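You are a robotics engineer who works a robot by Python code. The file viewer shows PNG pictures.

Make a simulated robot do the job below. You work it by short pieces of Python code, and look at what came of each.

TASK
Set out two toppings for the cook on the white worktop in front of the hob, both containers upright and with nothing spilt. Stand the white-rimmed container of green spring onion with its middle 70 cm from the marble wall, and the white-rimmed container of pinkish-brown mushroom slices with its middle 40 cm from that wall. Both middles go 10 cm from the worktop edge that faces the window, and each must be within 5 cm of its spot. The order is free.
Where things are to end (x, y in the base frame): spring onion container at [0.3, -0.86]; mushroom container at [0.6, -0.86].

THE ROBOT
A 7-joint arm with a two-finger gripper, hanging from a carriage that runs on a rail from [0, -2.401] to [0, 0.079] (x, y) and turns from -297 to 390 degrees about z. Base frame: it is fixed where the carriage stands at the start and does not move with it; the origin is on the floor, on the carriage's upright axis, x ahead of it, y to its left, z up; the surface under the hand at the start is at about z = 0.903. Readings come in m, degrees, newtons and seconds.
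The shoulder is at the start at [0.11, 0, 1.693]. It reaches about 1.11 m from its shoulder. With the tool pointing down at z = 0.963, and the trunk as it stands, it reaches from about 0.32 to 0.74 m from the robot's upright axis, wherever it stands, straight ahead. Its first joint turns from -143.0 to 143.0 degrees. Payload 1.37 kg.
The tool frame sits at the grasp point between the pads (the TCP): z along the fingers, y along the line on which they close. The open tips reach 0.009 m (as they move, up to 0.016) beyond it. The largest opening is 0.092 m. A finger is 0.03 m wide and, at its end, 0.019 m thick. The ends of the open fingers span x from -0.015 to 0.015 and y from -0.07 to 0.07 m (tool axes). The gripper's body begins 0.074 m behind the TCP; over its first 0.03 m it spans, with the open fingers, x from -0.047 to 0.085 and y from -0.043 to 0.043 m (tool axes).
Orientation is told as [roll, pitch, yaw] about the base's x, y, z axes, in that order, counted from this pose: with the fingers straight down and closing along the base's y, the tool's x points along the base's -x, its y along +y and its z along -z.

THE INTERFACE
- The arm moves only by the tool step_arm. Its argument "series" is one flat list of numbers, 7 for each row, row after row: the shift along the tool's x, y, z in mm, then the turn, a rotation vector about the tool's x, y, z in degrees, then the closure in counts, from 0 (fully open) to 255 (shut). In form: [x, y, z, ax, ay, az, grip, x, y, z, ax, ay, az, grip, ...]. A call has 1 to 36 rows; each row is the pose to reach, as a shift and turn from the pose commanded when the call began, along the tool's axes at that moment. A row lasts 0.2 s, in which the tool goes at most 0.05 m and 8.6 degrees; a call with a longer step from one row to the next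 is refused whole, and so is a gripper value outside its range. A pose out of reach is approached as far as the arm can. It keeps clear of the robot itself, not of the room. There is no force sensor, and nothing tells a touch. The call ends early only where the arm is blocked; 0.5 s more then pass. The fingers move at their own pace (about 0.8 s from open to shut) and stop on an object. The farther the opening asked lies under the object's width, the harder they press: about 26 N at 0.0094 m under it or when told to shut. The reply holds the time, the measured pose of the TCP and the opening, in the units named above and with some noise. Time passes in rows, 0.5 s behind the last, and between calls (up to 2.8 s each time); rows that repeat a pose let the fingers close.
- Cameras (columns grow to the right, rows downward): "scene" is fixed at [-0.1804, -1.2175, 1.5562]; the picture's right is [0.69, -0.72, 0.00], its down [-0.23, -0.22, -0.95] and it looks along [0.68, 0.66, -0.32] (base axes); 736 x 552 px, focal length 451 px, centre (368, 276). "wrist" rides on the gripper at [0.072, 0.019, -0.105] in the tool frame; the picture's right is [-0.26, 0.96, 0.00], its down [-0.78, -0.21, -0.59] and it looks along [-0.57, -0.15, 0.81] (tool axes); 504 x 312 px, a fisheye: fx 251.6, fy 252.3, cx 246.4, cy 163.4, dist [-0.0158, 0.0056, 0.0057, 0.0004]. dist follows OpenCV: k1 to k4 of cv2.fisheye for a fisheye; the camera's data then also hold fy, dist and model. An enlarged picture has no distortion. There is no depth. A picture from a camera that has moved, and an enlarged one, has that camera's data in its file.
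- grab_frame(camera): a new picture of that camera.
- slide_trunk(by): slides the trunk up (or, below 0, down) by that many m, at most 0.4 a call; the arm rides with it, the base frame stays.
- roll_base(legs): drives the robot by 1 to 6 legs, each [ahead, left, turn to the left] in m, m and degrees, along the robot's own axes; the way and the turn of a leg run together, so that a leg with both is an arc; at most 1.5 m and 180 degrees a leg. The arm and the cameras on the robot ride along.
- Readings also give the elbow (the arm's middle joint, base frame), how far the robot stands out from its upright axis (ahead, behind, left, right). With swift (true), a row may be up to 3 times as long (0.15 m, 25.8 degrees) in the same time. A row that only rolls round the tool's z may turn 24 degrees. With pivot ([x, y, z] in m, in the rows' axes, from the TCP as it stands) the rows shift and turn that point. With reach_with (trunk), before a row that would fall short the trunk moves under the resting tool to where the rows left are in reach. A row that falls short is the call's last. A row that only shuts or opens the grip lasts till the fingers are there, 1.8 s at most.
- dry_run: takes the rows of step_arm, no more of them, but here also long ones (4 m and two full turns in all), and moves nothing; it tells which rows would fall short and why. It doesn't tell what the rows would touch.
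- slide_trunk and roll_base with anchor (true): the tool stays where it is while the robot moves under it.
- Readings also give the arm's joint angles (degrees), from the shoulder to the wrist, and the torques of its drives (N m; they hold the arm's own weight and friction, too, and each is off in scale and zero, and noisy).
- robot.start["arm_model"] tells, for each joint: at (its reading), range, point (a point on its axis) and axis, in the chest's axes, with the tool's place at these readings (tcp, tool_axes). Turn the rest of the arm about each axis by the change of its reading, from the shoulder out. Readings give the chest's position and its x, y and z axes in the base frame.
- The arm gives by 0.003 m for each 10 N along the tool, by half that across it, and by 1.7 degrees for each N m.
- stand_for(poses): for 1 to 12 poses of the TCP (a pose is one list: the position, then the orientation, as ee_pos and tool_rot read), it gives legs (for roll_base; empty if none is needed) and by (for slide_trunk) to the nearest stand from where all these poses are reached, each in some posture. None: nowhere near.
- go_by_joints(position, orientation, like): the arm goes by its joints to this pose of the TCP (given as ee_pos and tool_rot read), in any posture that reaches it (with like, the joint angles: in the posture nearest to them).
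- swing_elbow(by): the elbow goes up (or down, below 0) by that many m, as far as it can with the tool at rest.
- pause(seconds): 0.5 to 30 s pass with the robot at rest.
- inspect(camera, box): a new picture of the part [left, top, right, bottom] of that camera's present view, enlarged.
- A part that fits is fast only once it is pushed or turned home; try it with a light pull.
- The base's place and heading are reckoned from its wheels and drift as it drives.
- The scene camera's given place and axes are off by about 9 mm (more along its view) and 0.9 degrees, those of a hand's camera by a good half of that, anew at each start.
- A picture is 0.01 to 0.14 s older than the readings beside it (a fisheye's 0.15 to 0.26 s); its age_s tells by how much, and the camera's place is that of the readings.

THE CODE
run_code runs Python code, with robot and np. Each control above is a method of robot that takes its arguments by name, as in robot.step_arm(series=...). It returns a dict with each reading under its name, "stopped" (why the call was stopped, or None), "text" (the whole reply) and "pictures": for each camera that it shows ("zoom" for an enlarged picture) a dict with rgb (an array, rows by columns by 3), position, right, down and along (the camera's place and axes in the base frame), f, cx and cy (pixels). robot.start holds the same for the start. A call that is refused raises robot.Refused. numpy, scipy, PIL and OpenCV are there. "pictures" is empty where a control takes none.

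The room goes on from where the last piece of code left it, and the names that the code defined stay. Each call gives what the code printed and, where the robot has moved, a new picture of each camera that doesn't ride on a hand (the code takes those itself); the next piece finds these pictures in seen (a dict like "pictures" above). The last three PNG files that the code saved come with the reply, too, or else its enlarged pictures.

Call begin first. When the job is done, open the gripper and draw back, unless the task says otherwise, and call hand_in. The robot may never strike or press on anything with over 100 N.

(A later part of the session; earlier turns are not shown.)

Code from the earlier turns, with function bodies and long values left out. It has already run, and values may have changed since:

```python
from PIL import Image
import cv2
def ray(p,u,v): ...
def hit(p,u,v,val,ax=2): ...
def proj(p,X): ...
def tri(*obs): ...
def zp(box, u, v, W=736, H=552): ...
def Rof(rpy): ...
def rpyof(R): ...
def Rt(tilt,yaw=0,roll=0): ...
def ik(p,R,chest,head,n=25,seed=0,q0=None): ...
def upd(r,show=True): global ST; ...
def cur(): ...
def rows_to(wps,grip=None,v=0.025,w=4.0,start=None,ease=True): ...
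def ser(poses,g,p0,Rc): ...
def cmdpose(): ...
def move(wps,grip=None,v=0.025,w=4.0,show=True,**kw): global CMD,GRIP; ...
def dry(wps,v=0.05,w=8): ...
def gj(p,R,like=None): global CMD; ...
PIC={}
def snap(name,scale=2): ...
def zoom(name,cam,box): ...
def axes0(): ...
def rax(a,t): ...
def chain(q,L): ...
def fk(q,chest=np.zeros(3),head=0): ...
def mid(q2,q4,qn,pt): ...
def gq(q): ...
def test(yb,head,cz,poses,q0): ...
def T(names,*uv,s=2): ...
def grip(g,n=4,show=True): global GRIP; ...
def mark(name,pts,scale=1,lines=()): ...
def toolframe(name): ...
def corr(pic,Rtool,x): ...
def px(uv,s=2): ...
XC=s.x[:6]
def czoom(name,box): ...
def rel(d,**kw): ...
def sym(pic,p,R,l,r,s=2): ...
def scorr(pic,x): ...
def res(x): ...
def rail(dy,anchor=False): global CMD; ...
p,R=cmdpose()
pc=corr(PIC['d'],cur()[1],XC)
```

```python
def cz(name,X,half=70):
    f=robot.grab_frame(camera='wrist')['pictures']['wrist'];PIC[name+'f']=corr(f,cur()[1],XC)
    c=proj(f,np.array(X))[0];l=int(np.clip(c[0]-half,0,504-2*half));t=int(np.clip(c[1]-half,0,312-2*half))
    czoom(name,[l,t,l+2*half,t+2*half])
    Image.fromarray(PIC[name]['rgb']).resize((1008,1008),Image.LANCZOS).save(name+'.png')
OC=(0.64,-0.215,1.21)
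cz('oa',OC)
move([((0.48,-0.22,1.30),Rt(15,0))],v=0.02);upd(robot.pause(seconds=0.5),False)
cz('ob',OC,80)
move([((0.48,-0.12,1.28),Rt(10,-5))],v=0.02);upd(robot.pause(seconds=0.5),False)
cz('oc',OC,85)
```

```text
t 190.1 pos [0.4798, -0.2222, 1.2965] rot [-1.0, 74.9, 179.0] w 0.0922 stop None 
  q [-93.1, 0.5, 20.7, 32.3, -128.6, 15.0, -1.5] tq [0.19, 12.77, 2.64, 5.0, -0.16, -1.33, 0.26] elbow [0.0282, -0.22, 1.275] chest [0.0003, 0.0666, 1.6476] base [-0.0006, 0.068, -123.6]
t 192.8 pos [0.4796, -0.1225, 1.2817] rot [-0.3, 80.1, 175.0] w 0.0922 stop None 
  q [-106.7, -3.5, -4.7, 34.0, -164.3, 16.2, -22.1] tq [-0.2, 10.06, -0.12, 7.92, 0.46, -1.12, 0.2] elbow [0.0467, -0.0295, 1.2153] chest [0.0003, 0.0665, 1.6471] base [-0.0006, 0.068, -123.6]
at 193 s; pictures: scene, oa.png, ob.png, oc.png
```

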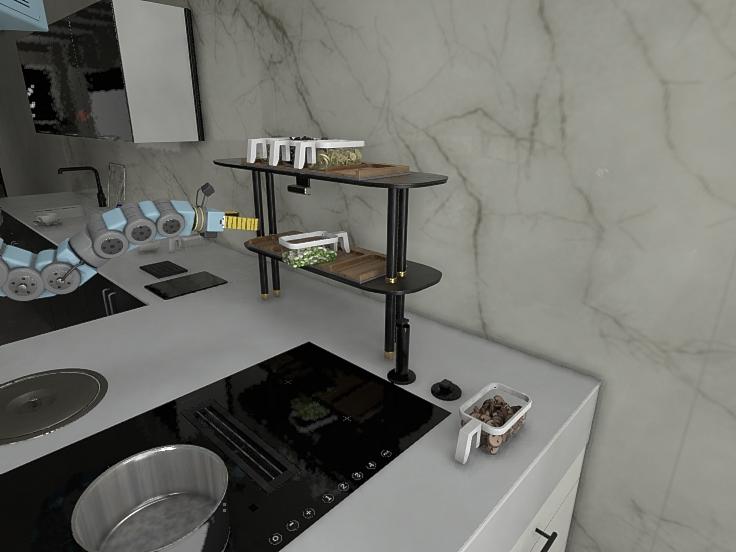

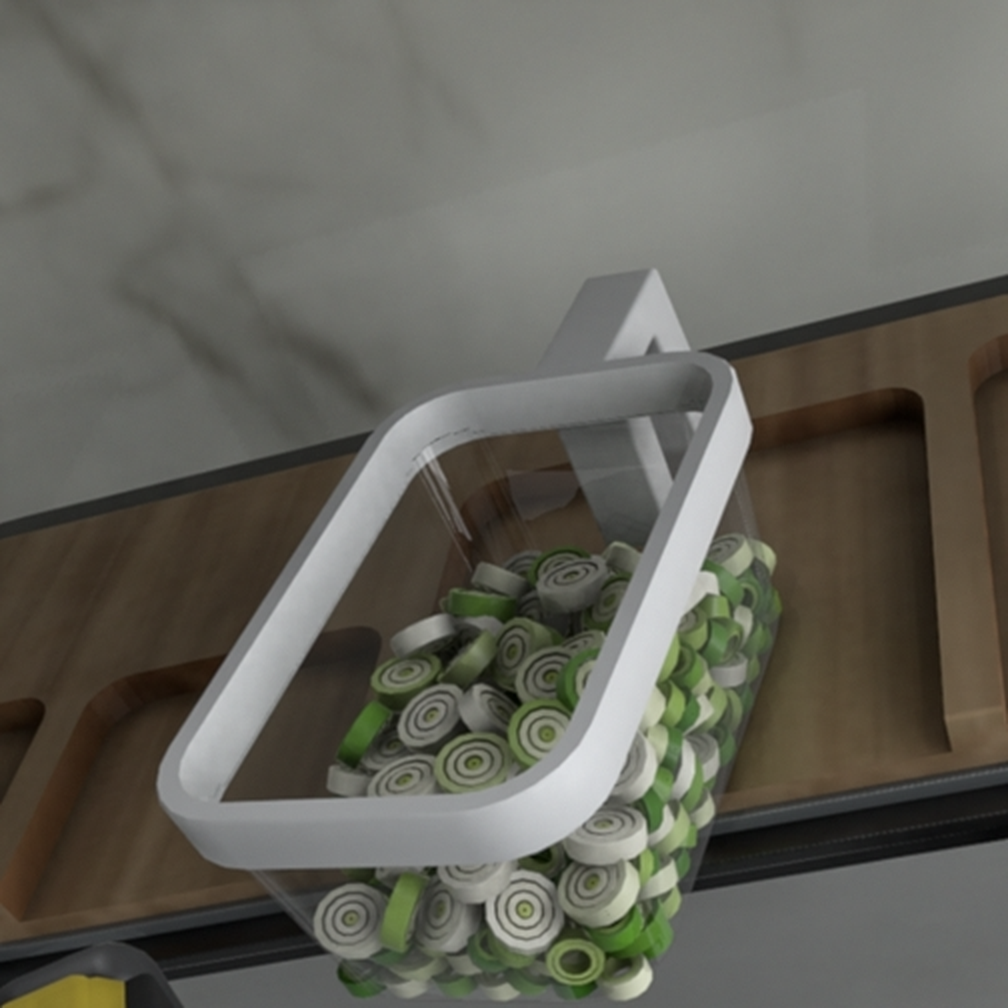

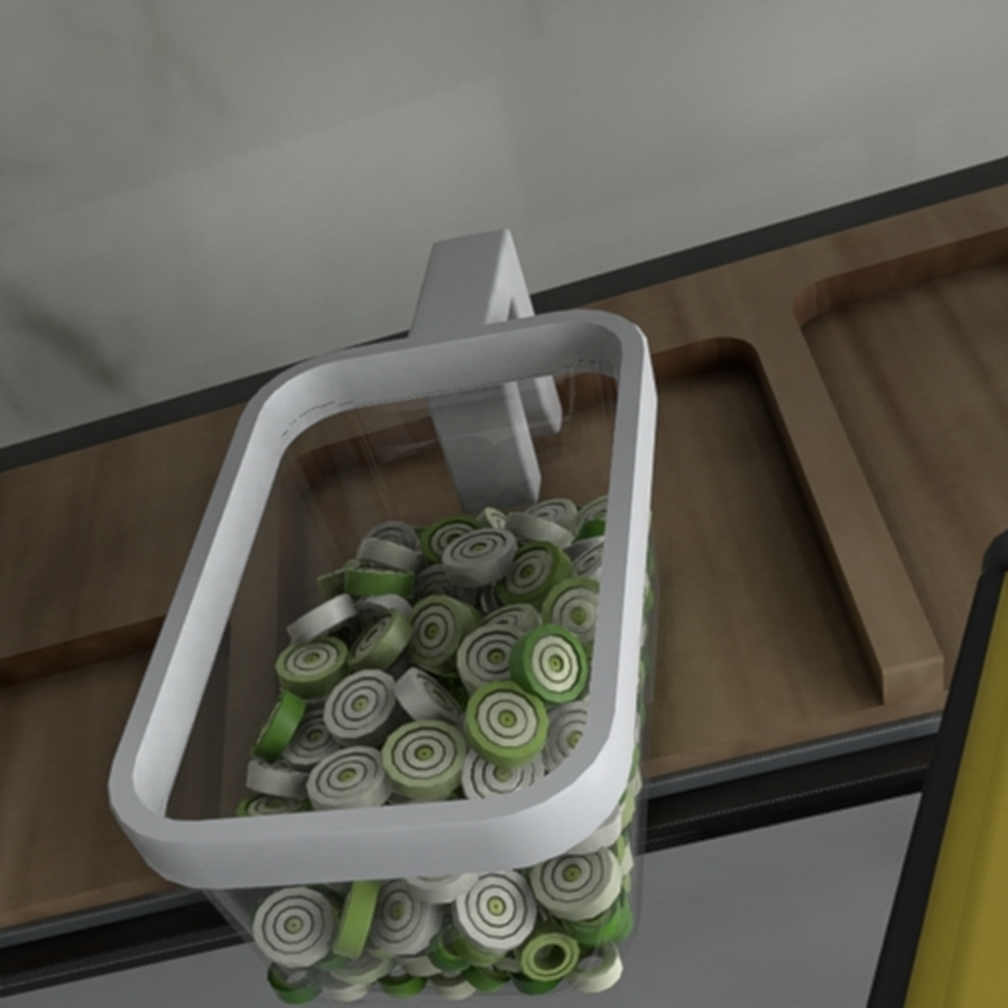

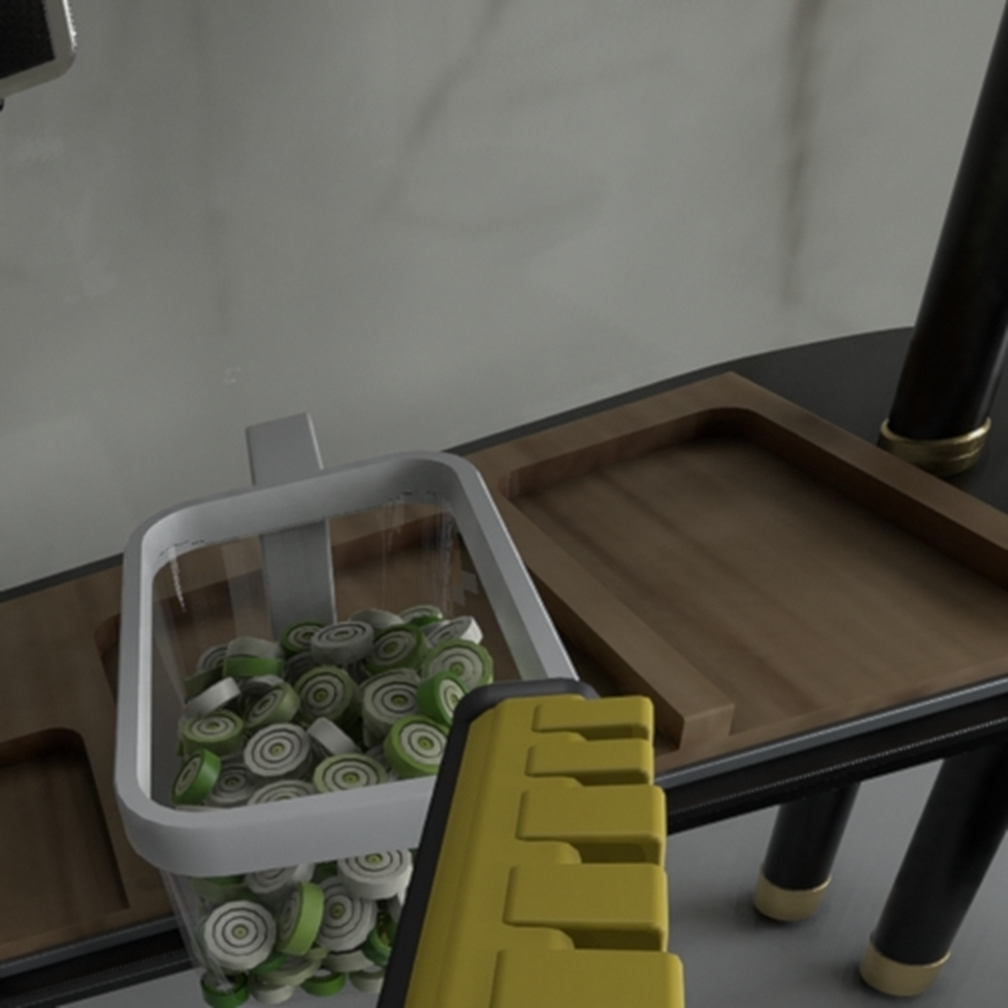

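```python
N2=['oa','ob','oc']
OP=dict(hL=((587,280),(435,243),(246,428)),hR=((654,267),(508,229),(308,412)),rootL=((535,372),(408,337),(253,487)),rootR=((604,362),(484,324),(323,470)),
 on1=((473,763),(424,753),(348,777)),on2=((546,734),(507,719),(420,744)),on3=((430,717),(360,705),(277,750)),on4=((570,574),(479,547),(343,635)),on5=((406,672),(312,659),(213,725)),on6=((352,918),(295,925),(240,932)),div=((946,718),(883,668),(686,717)))
for k,v in OP.items(): print(k,T(N2,*v))
zr=np.mean([T(N2,*OP[k])[0][2] for k in('hL','hR','rootL','rootR')]);print(zr)
E={}
for k,L in dict(left=[('ob',(245,420)),('ob',(115,765)),('oa',(372,440)),('oa',(168,745)),('oc',(124,570)),('oc',(116,760))],right=[('ob',(645,360)),('ob',(614,730)),('oa',(729,395)),('oa',(584,735)),('oc',(482,480)),('oc',(560,650))],front=[('ob',(220,840)),('ob',(480,820)),('oa',(240,822)),('oa',(460,814)),('oc',(220,830)),('oc',(400,808))],rightin=[('ob',(622,365)),('ob',(587,720))]).items():
    E[k]=np.array([hit(PIC[n],*px(uv),zr) for n,uv in L]);print(k,E[k][:,:2].tolist() and E[k][:,:2].round(4).tolist())
ims=[cv2.resize(PIC[n+'f']['rgb'][:120,:300],None,fx=3,fy=3,interpolation=cv2.INTER_CUBIC) for n in N2]
Image.fromarray(np.vstack(ims)).save('dev.png')
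```

```text
hL (array([ 0.7721, -0.217 ,  1.218 ]), [0.0003, 0.0009, 0.0006])
hR (array([ 0.7671, -0.2375,  1.2184]), [0.0001, 0.0006, 0.0007])
rootL (array([ 0.7271, -0.2072,  1.2179]), [0.0003, 0.0012, 0.0009])
rootR (array([ 0.7199, -0.2275,  1.2193]), [0.0003, 0.0012, 0.001])
on1 (array([ 0.6071, -0.1962,  1.1911]), [0.0001, 0.0006, 0.0005])
on2 (array([ 0.6081, -0.2154,  1.194 ]), [0.0003, 0.0006, 0.0007])
on3 (array([ 0.6254, -0.1828,  1.1925]), [0.0001, 0.0008, 0.0008])
on4 (array([ 0.6668, -0.2146,  1.1946]), [0.0004, 0.0008, 0.0012])
on5 (array([ 0.6491, -0.1703,  1.1896]), [0.0001, 0.0005, 0.0006])
on6 (array([ 0.5857, -0.1588,  1.17  ]), [0.0003, 0.0007, 0.001])
div (array([ 0.6322, -0.3006,  1.156 ]), [0.0003, 0.0013, 0.001])
1.2183889489792703
left [[0.7123, -0.163], [0.5984, -0.1383], [0.7116, -0.1631], [0.6002, -0.1369], [0.6976, -0.1595], [0.6049, -0.1403]]
right [[0.6877, -0.2625], [0.5739, -0.2384], [0.6893, -0.2624], [0.5747, -0.2377], [0.6818, -0.2619], [0.5945, -0.2432]]
front [[0.5708, -0.1623], [0.5602, -0.2121], [0.5695, -0.1633], [0.5589, -0.2139], [0.5686, -0.1573], [0.5587, -0.1933]]
rightin [[0.6884, -0.2571], [0.5781, -0.234]]
at 193 s; pictures: dev.png
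```

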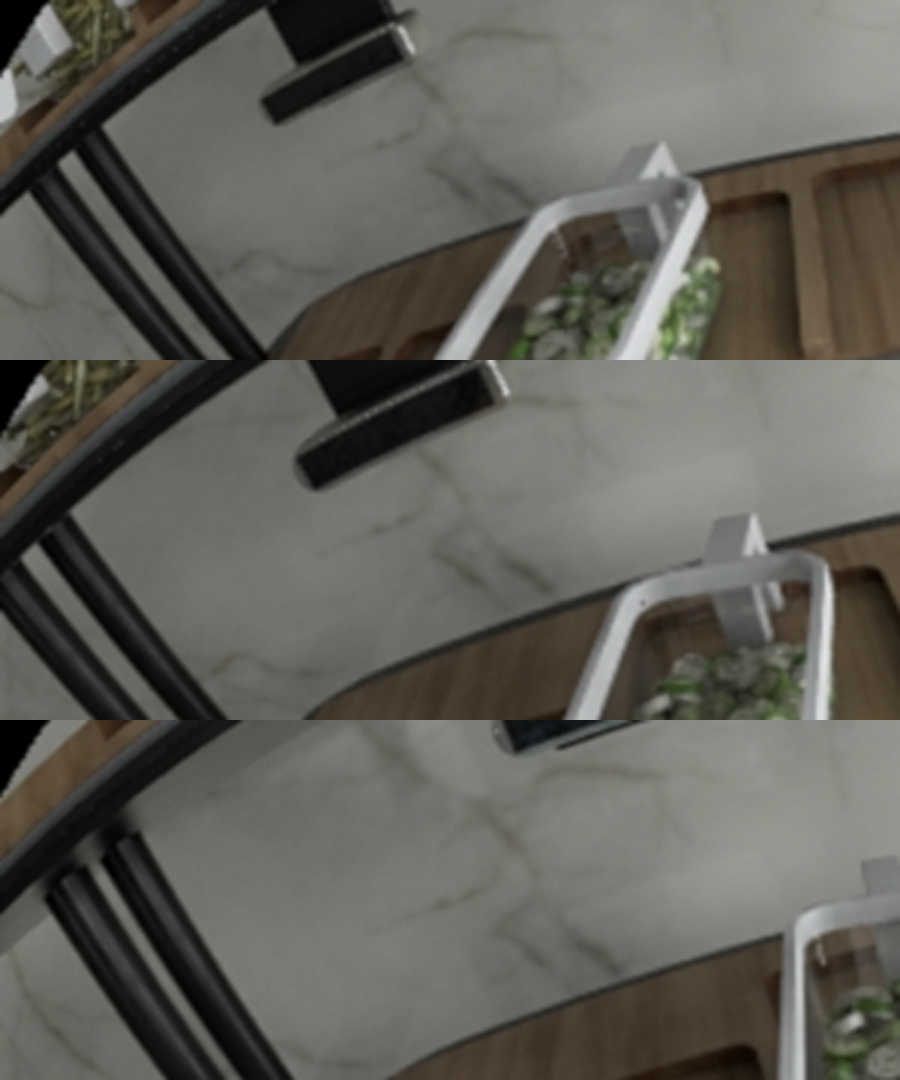

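```python
print('rings',T(['ob','oc'],(555,663),(450,697)),T(['ob','oc'],(577,613),(457,663)),T(['ob','oc'],(530,572),(395,648)))
print('device',tri((PIC['oaf'],412/3,55/3),(PIC['obf'],508/3,40/3)))
YO=-12.2;RO=Rt(35,YO);U=np.array([np.cos(np.radians(YO)),np.sin(np.radians(YO)),0])
GO=np.array([0.643,-0.2502,1.2165])
H1=GO-0.135*U+[0,0,0.07];H2=GO-0.05*U+[0,0,0.032]
dry([(H1,RO),(H2,RO),(GO,RO),(GO+[0,0,0.02],RO),(GO+[-0.22,0,0.03],RO)])
move([(H1,RO)],v=0.02,w=3)
grip(185,2)
CMD=None
move([(H2,RO)],v=0.012)
upd(robot.pause(seconds=0.5),False)
czoom('p1',[130,30,350,250])
p,R=cur()
mark('p1',[p,GO,GO+[0,0,0.002]],2,lines=[E['right'][:2],E['rightin'],E['left'][:2]])
zoom('p2','scene',[240,170,380,275])
```

```text
rings (array([ 0.6201, -0.228 ,  1.1957]), [0.0002, 0.0002]) (array([ 0.6328, -0.2348,  1.1965]), [0.0004, 0.0004]) (array([ 0.6553, -0.2257,  1.1923]), [0.001, 0.001])
device (array([ 0.662 , -0.1717,  1.3422]), [0.0001, 0.0001])
would fall short: row 1, 2 (row 1: joint 5 at its end (1 is at the shoulder); short by 0.027 m and 7.0 degrees; another posture of the arm reaches the last pose; with reach_with the robot looks for a place from which the rows are in reach)
t 193.6 pos [0.4796, -0.1226, 1.2816] rot [-0.3, 80.1, 174.9] w 0.0922 stop None 
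  q [-106.7, -3.5, -4.6, 34.0, -164.3, 16.2, -22.0] tq [-0.27, 9.55, -0.62, 7.73, 0.59, -1.18, 0.2] elbow [0.0467, -0.0295, 1.2153] chest [0.0003, 0.0665, 1.6471] base [-0.0006, 0.068, -123.6]
SHORT/STOP time: 193.6
ee_pos: [0.4796, -0.1226, 1.2816]
tool_rot: [-0.3, 80.1, 174.9]
grip_width: 0.0922
joint angles: [-106.7, -3.5, -4.6, 34.0, -164.3, 16.2, -22.0]
joint torques: [-0.27, 9.55, -0.62, 7.73, 0.59, -1.18, 0.2]
elbow: [0.0467, -0.0295, 1.2153]
out of reach, approached as far as the arm can: row 1 (row 1: joint 5 at its end (1 is at the shoulder); short by 0.005 m and 1.0 degrees)
joints allow a turn about the tool's z of: [220.0, -160.0]
trunk travel left (down, up): [-0.565, 0.016]
robot x, y, heading: [-0.0006, 0.068, -123.6]
stands out: [0.333, 0.172, 0.546, 0.13]
chest position: [0.0003, 0.0665, 1.6471]
chest axes: [[-0.5499, -0.8352, 0.0], [0.8352, -0.5499, 0.0], [0.0, 0.0, 1.0]]
t 194.8 pos [0.4797, -0.1227, 1.2814] rot [1.6, 80.5, 176.9] w 0.0267 stop None 
  q [-106.8, -3.5, -4.4, 33.9, -164.1, 15.9, -22.1] tq [-0.2, 10.47, -0.32, 8.12, 0.53, -1.23, 0.26] elbow [0.0453, -0.0312, 1.2151] chest [0.0003, 0.0665, 1.6471] base [-0.0006, 0.068, -123.6]
t 195.6 pos [0.4838, -0.1256, 1.2808] rot [-0.7, 80.1, 174.5] w 0.0267 stop None 
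  q [-106.4, -3.2, -3.0, 33.6, -163.6, 15.8, -19.4] tq [-0.8, 10.94, 0.23, 7.94, 0.55, -1.38, 0.07] elbow [0.0462, -0.0412, 1.2177] chest [-0.0007, 0.065, 1.6493] base [-0.0006, 0.068, -123.6]
SHORT/STOP time: 195.6
ee_pos: [0.4838, -0.1256, 1.2808]
tool_rot: [-0.7, 80.1, 174.5]
grip_width: 0.0267
joint angles: [-106.4, -3.2, -3.0, 33.6, -163.6, 15.8, -19.4]
joint torques: [-0.8, 10.94, 0.23, 7.94, 0.55, -1.38, 0.07]
elbow: [0.0462, -0.0412, 1.2177]
out of reach, approached as far as the arm can: row 2 (row 2: joint 5 at its end (1 is at the shoulder); short by 0.006 m and 1.0 degrees)
joints allow a turn about the tool's z of: [220.0, -170.0]
trunk travel left (down, up): [-0.565, 0.016]
robot x, y, heading: [-0.0006, 0.068, -123.6]
stands out: [0.333, 0.14, 0.539, 0.126]
chest position: [-0.0007, 0.065, 1.6493]
chest axes: [[-0.5499, -0.8352, 0.0], [0.8352, -0.5499, 0.0], [0.0, -0.0001, 1.0]]
at 196 s; pictures: scene, p1.png, p2.png
```

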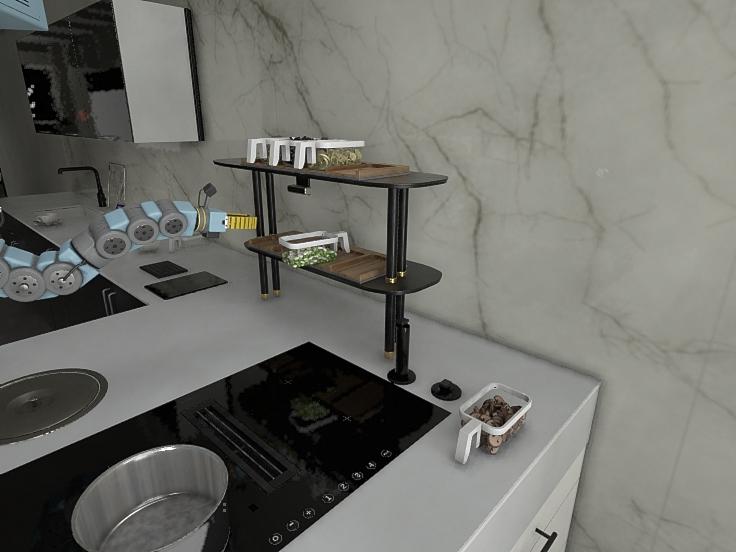

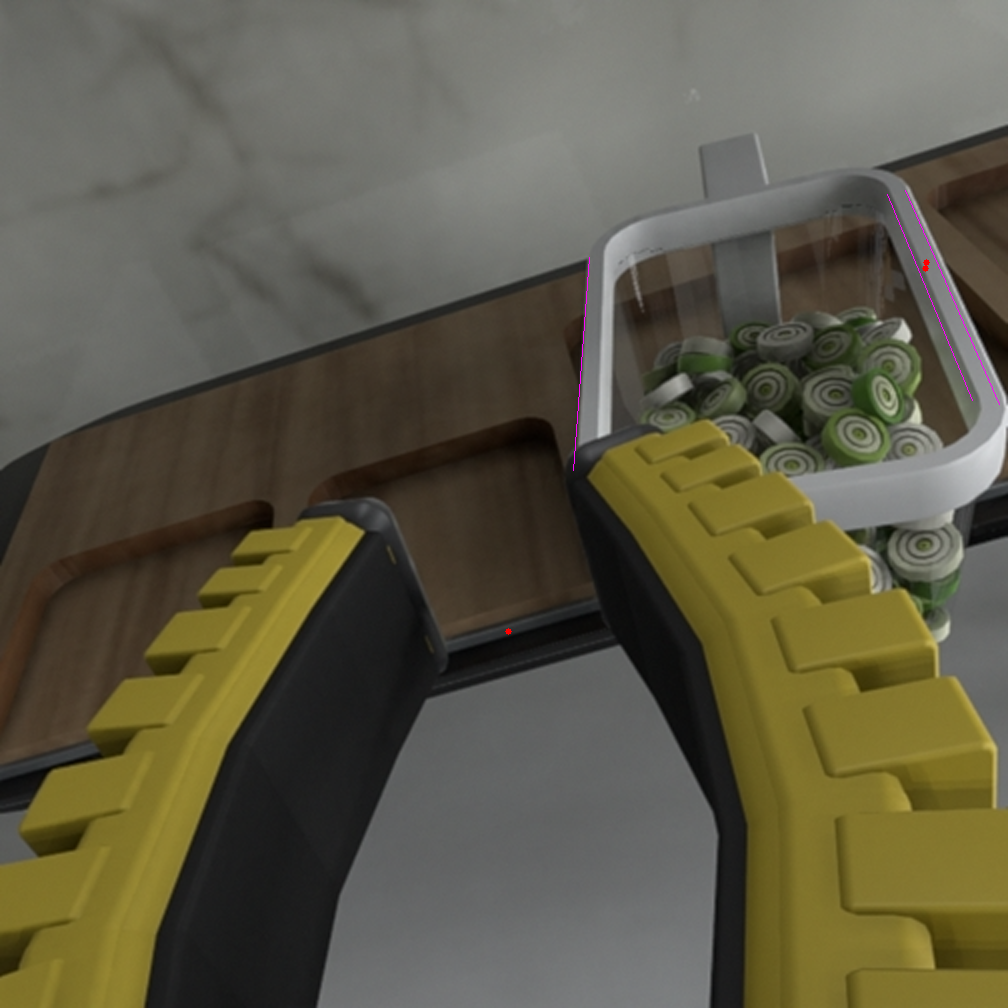

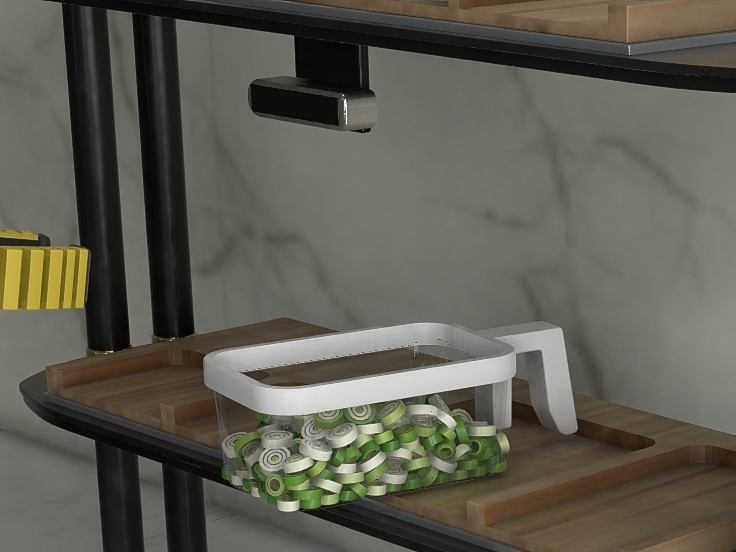

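```python
CMD=None
move([((0.45,-0.27,1.30),Rt(15,5))],v=0.02)
poses=[(H1,RO),(H2,RO),(GO,RO),(GO+[-0.12,0,0.03],RO),(GO+[-0.2,-0.03,0.03],RO),(GO+[-0.22,-0.13,0.03],Rt(35,0))]
for yb,head,cz in [(0.068,-123.6,1.65),(0.068,-90,1.65),(0.068,-60,1.65),(0.068,0,1.65),(0.068,60,1.65)]:
    print(yb,head,cz);test(yb,head,cz,[(np.round(p,3),R) for p,R in poses],[40+head,5,24,28,-110,22,-10])
```

```text
t 198.6 pos [0.4518, -0.27, 1.3006] rot [-0.3, 74.2, -175.2] w 0.0267 stop None 
  q [-76.8, 1.8, 8.0, 31.5, -117.1, 22.1, -32.4] tq [0.27, 13.64, 0.62, 6.27, 0.92, -1.09, 0.06] elbow [0.0352, -0.2015, 1.2488] chest [-0.0007, 0.065, 1.6492] base [-0.0006, 0.068, -123.6]
0.068 -123.6 1.65
   [ 0.511 -0.222  1.286] [-105.    4.   25.   33. -140.   26.   26.] [ 0.11 -0.23  1.33] minz 1.31
   [ 0.594 -0.24   1.248] [-118.    7.   22.   26. -147.   22.   16.] [ 0.18 -0.2   1.32] minz 1.3
   [ 0.643 -0.25   1.216] [-122.    9.   18.   21. -151.   19.    7.] [ 0.22 -0.18  1.31] minz 1.3
   [ 0.523 -0.25   1.246] [-107.    4.   23.   30. -142.   23.   19.] [ 0.11 -0.23  1.31] minz 1.3
   [ 0.443 -0.28   1.246] [ -90.    2.   23.   33. -134.   23.   14.] [ 0.03 -0.24  1.3 ] minz 1.29
   [ 0.423 -0.38   1.246] [ -81.    6.   21.   27. -108.   24.  -25.] [ 0.02 -0.3   1.31] minz 1.3
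0.068 -90 1.65
   [ 0.511 -0.222  1.286] None
   [ 0.594 -0.24   1.248] [ -78.    4.   25.   30. -144.   23.   25.] [ 0.18 -0.23  1.32] minz 1.3
   [ 0.643 -0.25   1.216] [ -88.    5.   24.   25. -147.   20.   20.] [ 0.22 -0.22  1.31] minz 1.3
   [ 0.523 -0.25   1.246] [ -64.    2.   24.   34. -140.   24.   23.] [ 0.11 -0.24  1.31] minz 1.29
   [ 0.443 -0.28   1.246] [ -44.   -0.   23.   37. -131.   24.   13.] [ 0.04 -0.24  1.3 ] minz 1.28
   [ 0.423 -0.38   1.246] [ -37.    4.   22.   30. -102.   24.  -24.] [ 0.02 -0.3   1.31] minz 1.29
0.068 -60 1.65
   [ 0.511 -0.222  1.286] None
   [ 0.594 -0.24   1.248] [ -37.    2.   24.   33. -140.   24.   23.] [ 0.18 -0.23  1.31] minz 1.29
   [ 0.643 -0.25   1.216] [ -48.    3.   24.   29. -144.   21.   20.] [ 0.22 -0.22  1.3 ] minz 1.29
   [ 0.523 -0.25   1.246] [ -21.    0.   23.   36. -135.   24.   17.] [ 0.12 -0.22  1.3 ] minz 1.28
   [ 0.443 -0.28   1.246] None
   [ 0.423 -0.38   1.246] [  3.   3.  23.  31. -95.  25. -30.] [ 0.03 -0.28  1.31] minz 1.29
0.068 0 1.65
   [ 0.511 -0.222  1.286] None
   [ 0.594 -0.24   1.248] [  39.    3.   23.   32. -126.   23.    5.] [ 0.19 -0.17  1.31] minz 1.29
   [ 0.643 -0.25   1.216] [  28.    4.   23.   28. -130.   20.    2.] [ 0.23 -0.17  1.3 ] minz 1.29
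   [ 0.523 -0.25   1.246] [  54.    1.   23.   34. -118.   23.   -2.] [ 0.12 -0.16  1.3 ] minz 1.28
   [ 0.443 -0.28   1.246] [  71.    1.   23.   35. -105.   24.  -15.] [ 0.06 -0.14  1.3 ] minz 1.28
   [ 0.423 -0.38   1.246] [ 66.   7.  22.  26. -88.  27. -47.] [ 0.07 -0.23  1.32] minz 1.3
0.068 60 1.65
   [ 0.511 -0.222  1.286] [ 107.    6.   24.   30. -113.   24.   -6.] [ 0.11 -0.12  1.34] minz 1.32
   [ 0.594 -0.24   1.248] [  90.    7.   23.   24. -120.   21.  -12.] [ 0.19 -0.11  1.32] minz 1.31
   [ 0.643 -0.25   1.216] [  81.    9.   23.   20. -121.   19.  -20.] [ 0.24 -0.11  1.32] minz 1.3
   [ 0.523 -0.25   1.246] [ 102.    6.   24.   27. -113.   22.  -15.] [ 0.13 -0.12  1.32] minz 1.3
   [ 0.443 -0.28   1.246] [ 114.    5.   25.   28. -103.   22.  -23.] [ 0.06 -0.12  1.32] minz 1.31
   [ 0.423 -0.38   1.246] [109.  12.  25.  17. -90.  28. -61.] [ 0.09 -0.19  1.35] minz 1.33
at 199 s; pictures: scene
```

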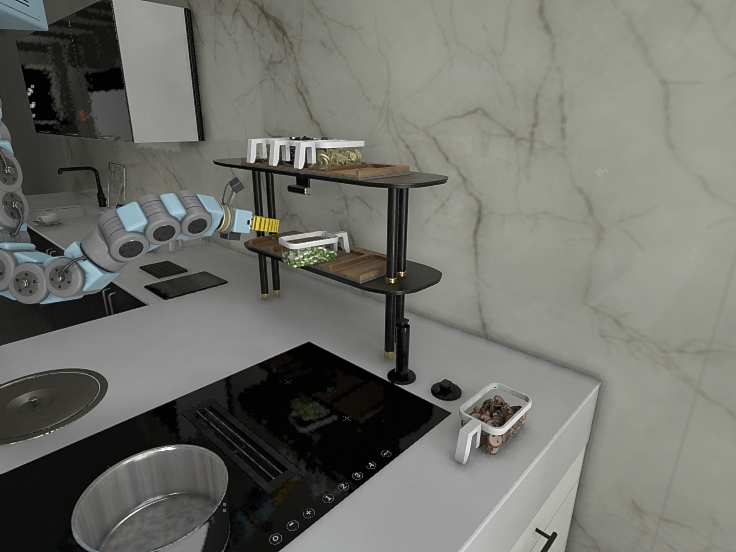

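```python
upd(robot.swing_elbow(by=0.05));CMD=None
H1=GO-0.115*U+[0,0,0.06]
dry([(H1,RO),(H2,RO),(GO,RO),(GO+[0,0,0.02],RO),(GO+[-0.12,0,0.03],RO),(GO+[-0.2,-0.05,0.03],RO),(GO+[-0.22,-0.15,0.03],Rt(35,0))],v=0.03,w=6)
```

```text
t 200.1 pos [0.452, -0.2701, 1.3006] rot [-0.5, 74.4, -175.3] w 0.0267 stop None 
  q [-85.8, 1.6, 25.1, 30.5, -99.9, 14.3, -21.6] tq [-0.05, 12.95, 2.63, 5.22, 0.35, -1.24, 0.15] elbow [-0.0031, -0.2588, 1.2939] chest [-0.0004, 0.0652, 1.647] base [-0.0006, 0.068, -123.6]
every row is in reach
at 200 s; pictures: scene
```

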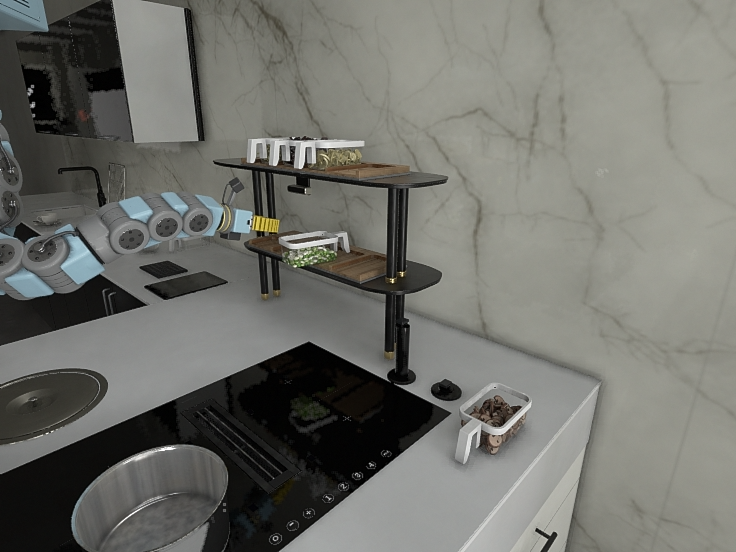

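```python
r=move([(H1,RO)],v=0.02,w=3)
assert CMD is not None
CMD=None
move([(H2,RO)],v=0.012)
upd(robot.pause(seconds=0.5),False)
czoom('p1',[130,30,350,250])
p,R=cur()
mark('p1',[p,GO,GO+[0,0,0.002]],2,lines=[E['right'][:2],E['rightin'],E['left'][:2]])
zoom('p2','scene',[240,170,380,275])
```

```text
t 202.9 pos [0.5298, -0.2265, 1.2757] rot [0.2, 55.1, 168.0] w 0.0267 stop None 
  q [-107.9, 4.5, 23.8, 31.3, -142.8, 24.7, 23.4] tq [-0.37, 14.4, 3.74, 5.01, -1.03, -1.07, 0.14] elbow [0.1227, -0.2231, 1.3253] chest [-0.0002, 0.0656, 1.649] base [-0.0006, 0.068, -123.6]
t 204.9 pos [0.5933, -0.238, 1.25] rot [-0.1, 55.1, 167.7] w 0.0267 stop None 
  q [-119.3, 6.4, 23.7, 25.6, -145.2, 21.6, 18.2] tq [-0.55, 16.07, 6.3, 5.95, -0.75, -1.0, 0.2] elbow [0.1738, -0.2095, 1.3198] chest [-0.0002, 0.0656, 1.649] base [-0.0006, 0.068, -123.6]
at 205 s; pictures: scene, p1.png, p2.png
```

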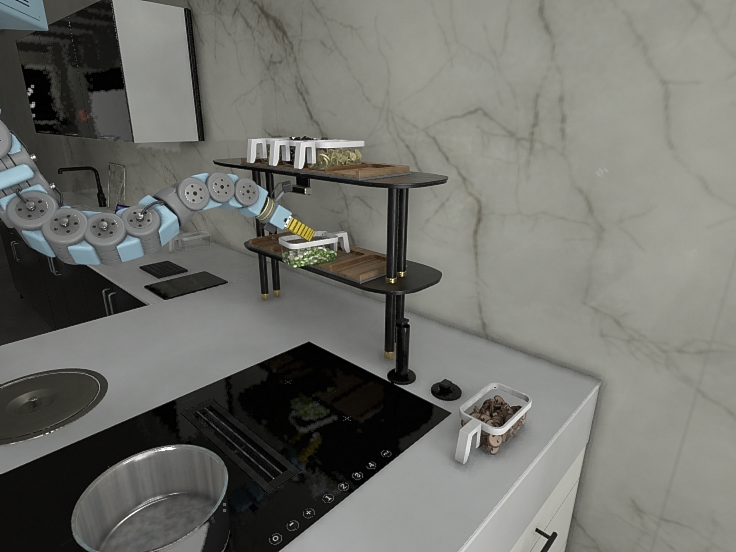

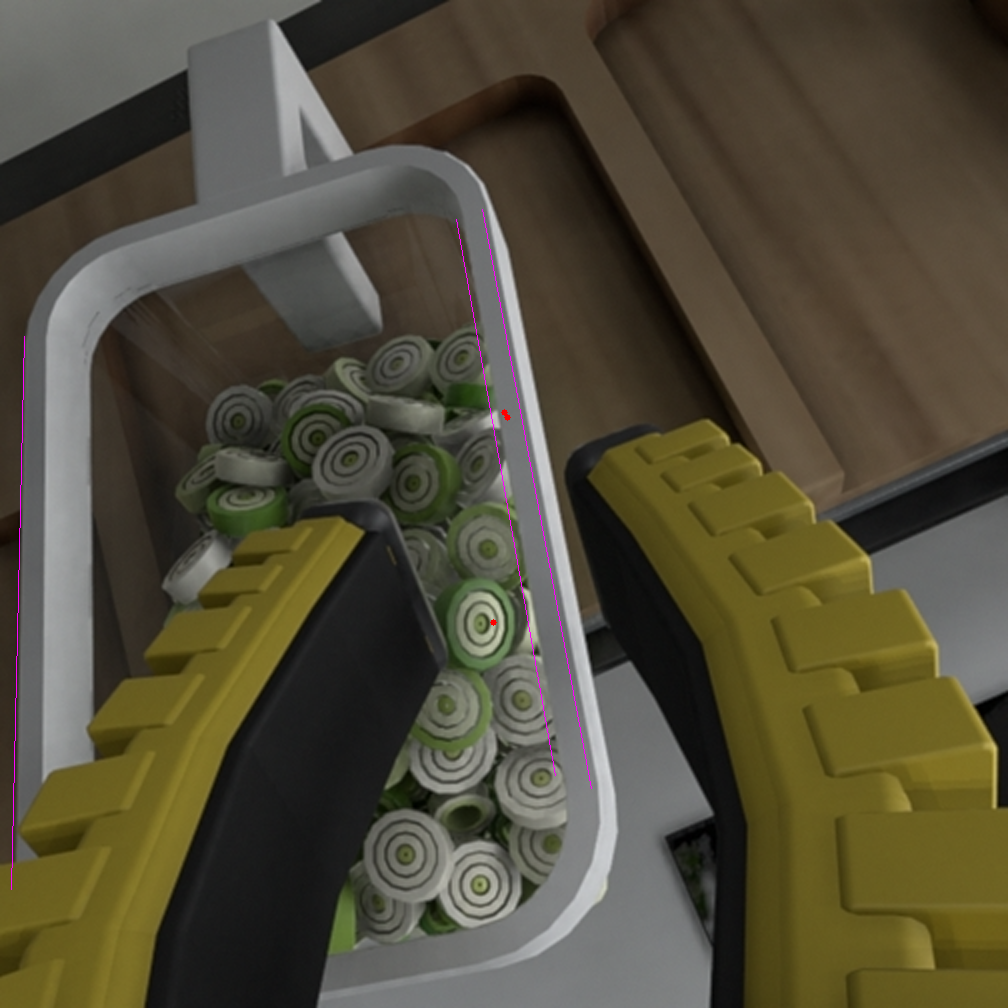

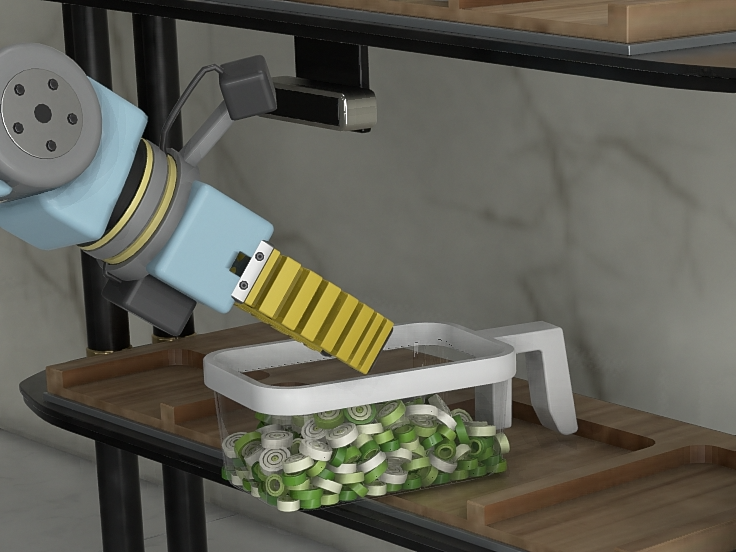

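```python
GO=np.array([0.645,-0.2513,1.217])
CMD=None
move([(GO-0.012*U+[0,0,0.014],RO)],v=0.008,show=False)
CMD=None
move([(GO,RO)],v=0.004)
upd(robot.pause(seconds=0.5),False)
czoom('p1',[130,30,350,250])
p,R=cur()
mark('p1',[p],2,lines=[E['right'][:2],E['rightin'],E['left'][:2]])
zoom('p2','scene',[250,175,390,280])
```

```text
t 209.4 pos [0.6439, -0.2519, 1.2167] rot [-0.1, 55.1, 167.7] w 0.0267 stop None 
  q [-126.7, 8.7, 22.3, 20.1, -146.6, 18.2, 10.0] tq [-0.49, 16.31, 7.46, 7.17, -0.37, -1.03, 0.16] elbow [0.2181, -0.1902, 1.3146] chest [-0.0002, 0.0656, 1.649] base [-0.0006, 0.068, -123.6]
at 210 s; pictures: scene, p1.png, p2.png
```

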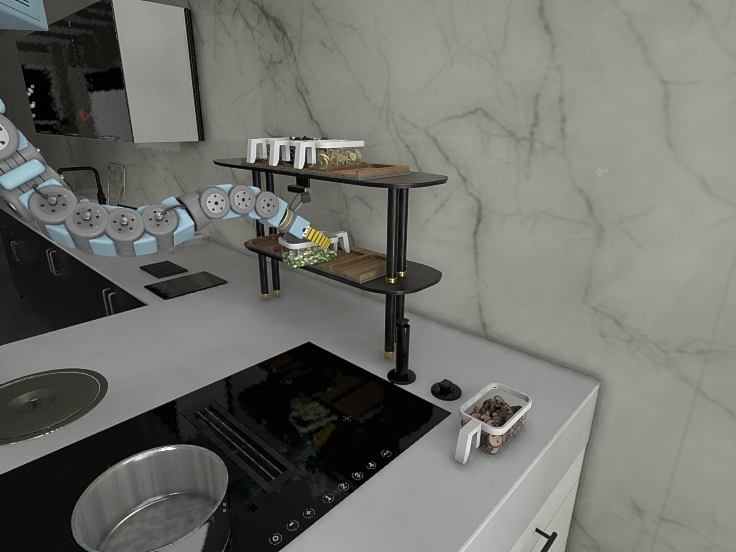

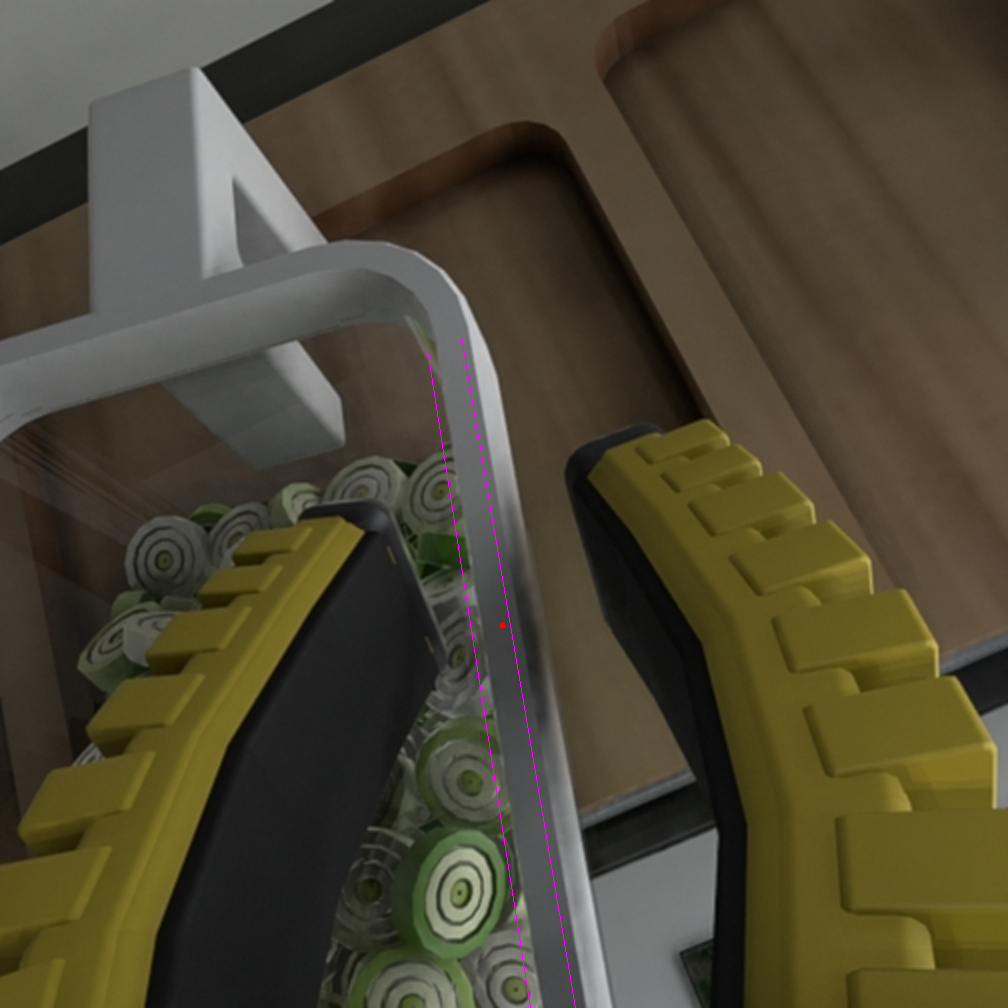

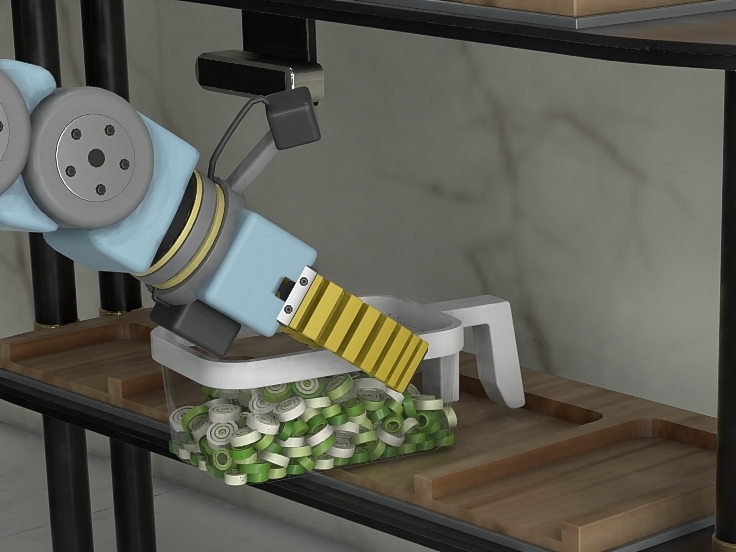

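```python
rel((0,0,-0.001),show=False)
upd(robot.step_arm(series=[0,0,0,0,0,0,255]*3));GRIP=255
GOm=cur()
czoom('p0',[100,30,350,280])
for i in range(4):
    r=rel((0,0,0.003),v=0.003,show=False);print(r['time'],r['ee_pos'],r['grip_width'],r['joint torques'])
    if r['grip_width']>0.012: break
r=upd(robot.pause(seconds=1.0))
czoom('p1',[100,30,350,280])
zoom('p2','scene',[250,175,390,280])
```

```text
t 211.3 pos [0.6441, -0.2514, 1.2164] rot [-0.1, 55.1, 167.5] w 0.001 stop None 
  q [-126.7, 8.7, 22.3, 20.1, -146.6, 18.2, 10.0] tq [-0.04, 15.54, 7.11, 4.13, -0.55, -0.29, 0.24] elbow [0.2181, -0.1902, 1.3146] chest [-0.0002, 0.0656, 1.649] base [-0.0006, 0.068, -123.6]
211.8 [0.645, -0.2518, 1.2177] 0.0002 [-0.99, 20.27, 8.4, 9.67, -0.38, -2.01, 0.15]
212.3 [0.6437, -0.2525, 1.2212] 0.0002 [0.41, 20.75, 8.33, 9.92, -0.46, -2.62, 0.26]
212.9 [0.6444, -0.2523, 1.2226] 0.0002 [0.12, 21.9, 8.37, 9.28, -0.51, -2.64, 0.27]
213.5 [0.6439, -0.252, 1.227] 0.0002 [-0.27, 21.93, 7.85, 10.9, -0.5, -2.64, 0.3]
t 214.5 pos [0.6439, -0.2521, 1.2268] rot [0.1, 55.0, 167.8] w 0.0002 stop None 
  q [-126.3, 8.8, 22.6, 20.5, -146.3, 18.8, 10.4] tq [-0.38, 20.29, 7.21, 10.04, -0.29, -2.11, 0.21] elbow [0.2183, -0.1915, 1.3234] chest [-0.0003, 0.0656, 1.649] base [-0.0006, 0.068, -123.6]
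at 215 s; pictures: scene, p0.png, p1.png, p2.png
```

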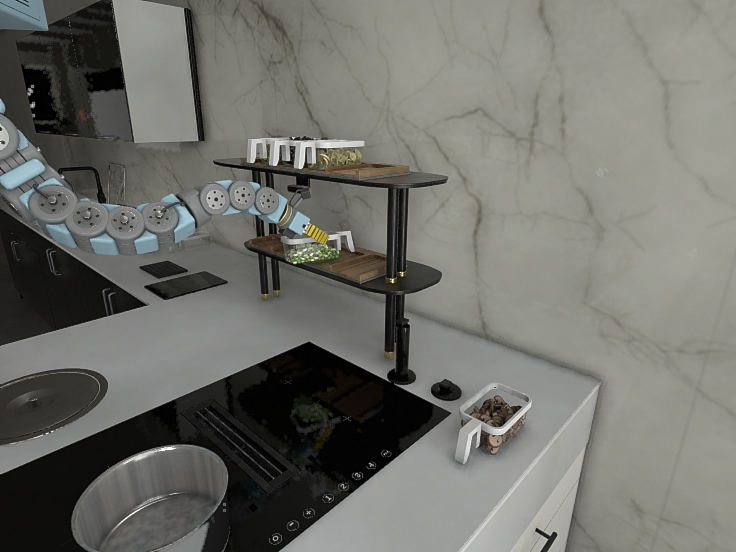

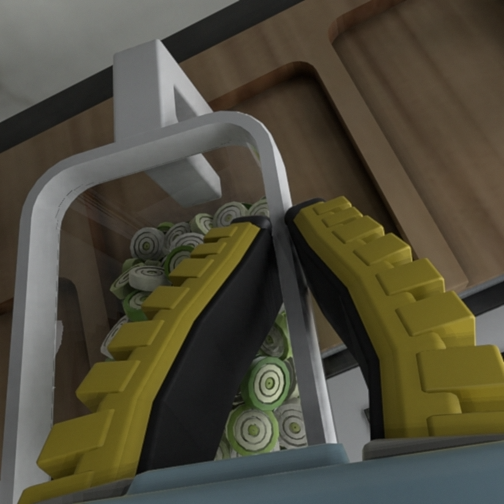

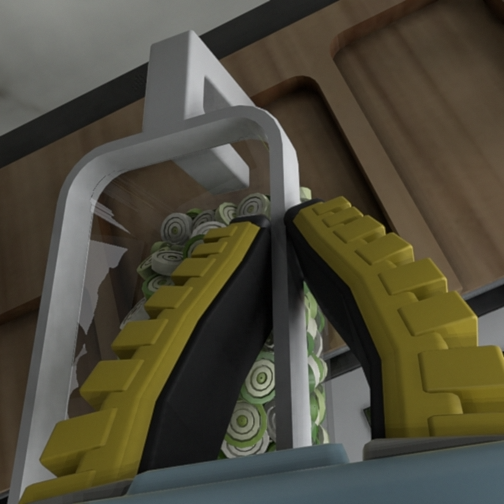

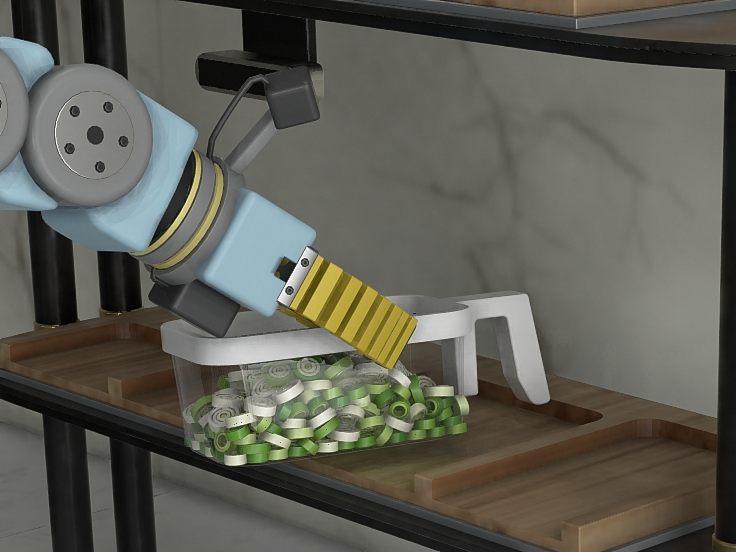

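```python
PIC['p0']=PIC['p1'];Image.fromarray(PIC['p0']['rgb']).save('p0.png')
for i in range(2):
    r=rel((0,0,0.003),v=0.003,show=False);print(r['time'],r['ee_pos'],r['grip_width'],r['joint torques'])
r=upd(robot.pause(seconds=1.0))
czoom('p1',[100,30,350,280])
zoom('p2','scene',[250,175,390,280])
```

```text
215.1 [0.643, -0.2519, 1.231] 0.0006 [-1.29, 22.63, 7.76, 11.4, -0.31, -2.61, 0.32]
215.6 [0.6445, -0.251, 1.2334] 0.0009 [-0.52, 22.87, 8.67, 11.33, -0.42, -3.04, 0.26]
t 216.7 pos [0.6444, -0.251, 1.2329] rot [0.3, 55.1, 168.0] w 0.0009 stop None 
  q [-126.1, 8.9, 22.7, 20.7, -146.2, 19.1, 10.5] tq [-0.07, 23.43, 8.28, 12.5, -0.41, -3.03, 0.33] elbow [0.2216, -0.1918, 1.3231] chest [-0.0003, 0.0656, 1.649] base [-0.0006, 0.068, -123.6]
at 217 s; pictures: scene, p0.png, p1.png, p2.png
```

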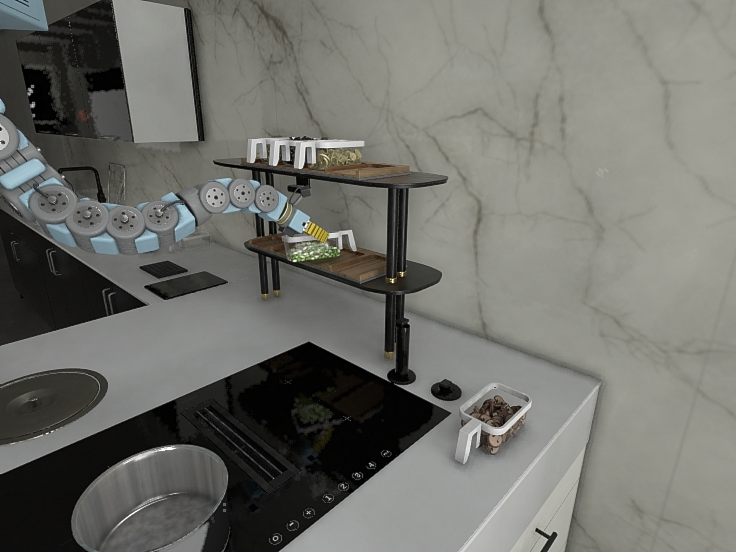

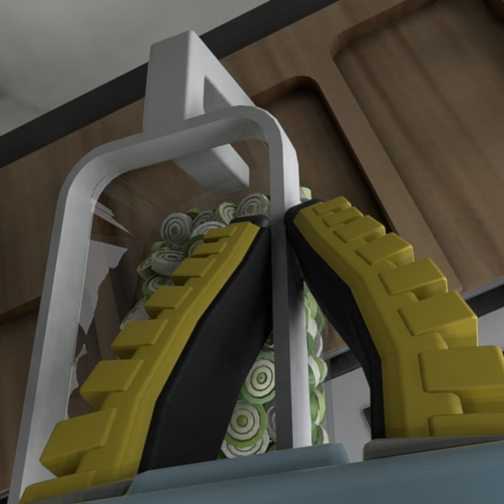

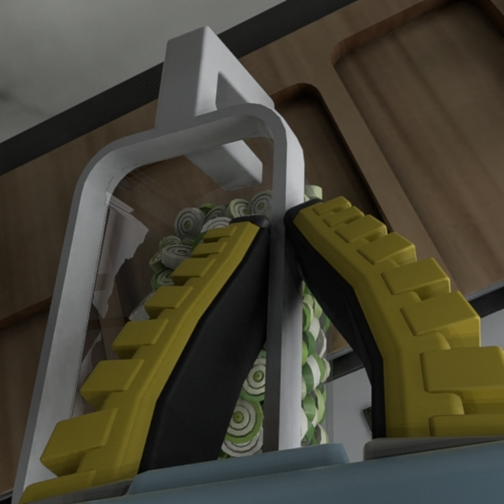

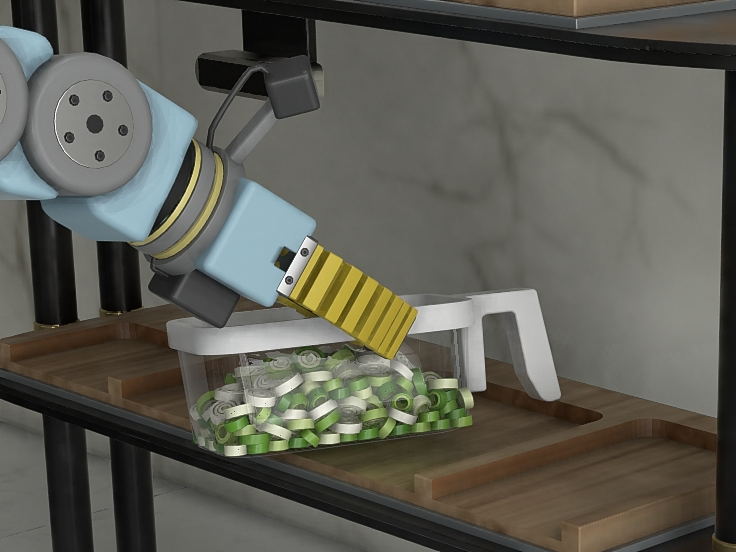

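```python
PIC['p0']=PIC['p1']
for i in range(2):
    r=rel((0,0,0.0025),v=0.003,show=False);print(r['time'],r['ee_pos'],r['grip_width'],r['joint torques'])
r=upd(robot.pause(seconds=1.0))
czoom('p1',[100,30,350,280])
Image.fromarray(np.hstack([cv2.resize(PIC[n]['rgb'],None,fx=1.5,fy=1.5,interpolation=cv2.INTER_CUBIC) for n in('p0','p1')])).save('p1.png')
zoom('p2','scene',[250,175,390,280])
```

```text
217.1 [0.6438, -0.2518, 1.2348] 0.0009 [0.28, 22.27, 7.77, 11.02, -0.35, -2.97, 0.34]
217.6 [0.645, -0.2513, 1.2385] 0.0009 [0.08, 23.11, 8.16, 12.1, -0.41, -3.0, 0.15]
t 218.6 pos [0.6442, -0.2513, 1.2383] rot [0.3, 55.1, 168.0] w 0.0009 stop None 
  q [-125.9, 9.0, 22.8, 20.9, -146.1, 19.4, 10.7] tq [-0.17, 23.61, 8.08, 11.05, -0.43, -3.02, 0.29] elbow [0.2224, -0.1935, 1.3281] chest [-0.0003, 0.0656, 1.649] base [-0.0006, 0.068, -123.6]
at 219 s; pictures: scene, p1.png, p2.png
```

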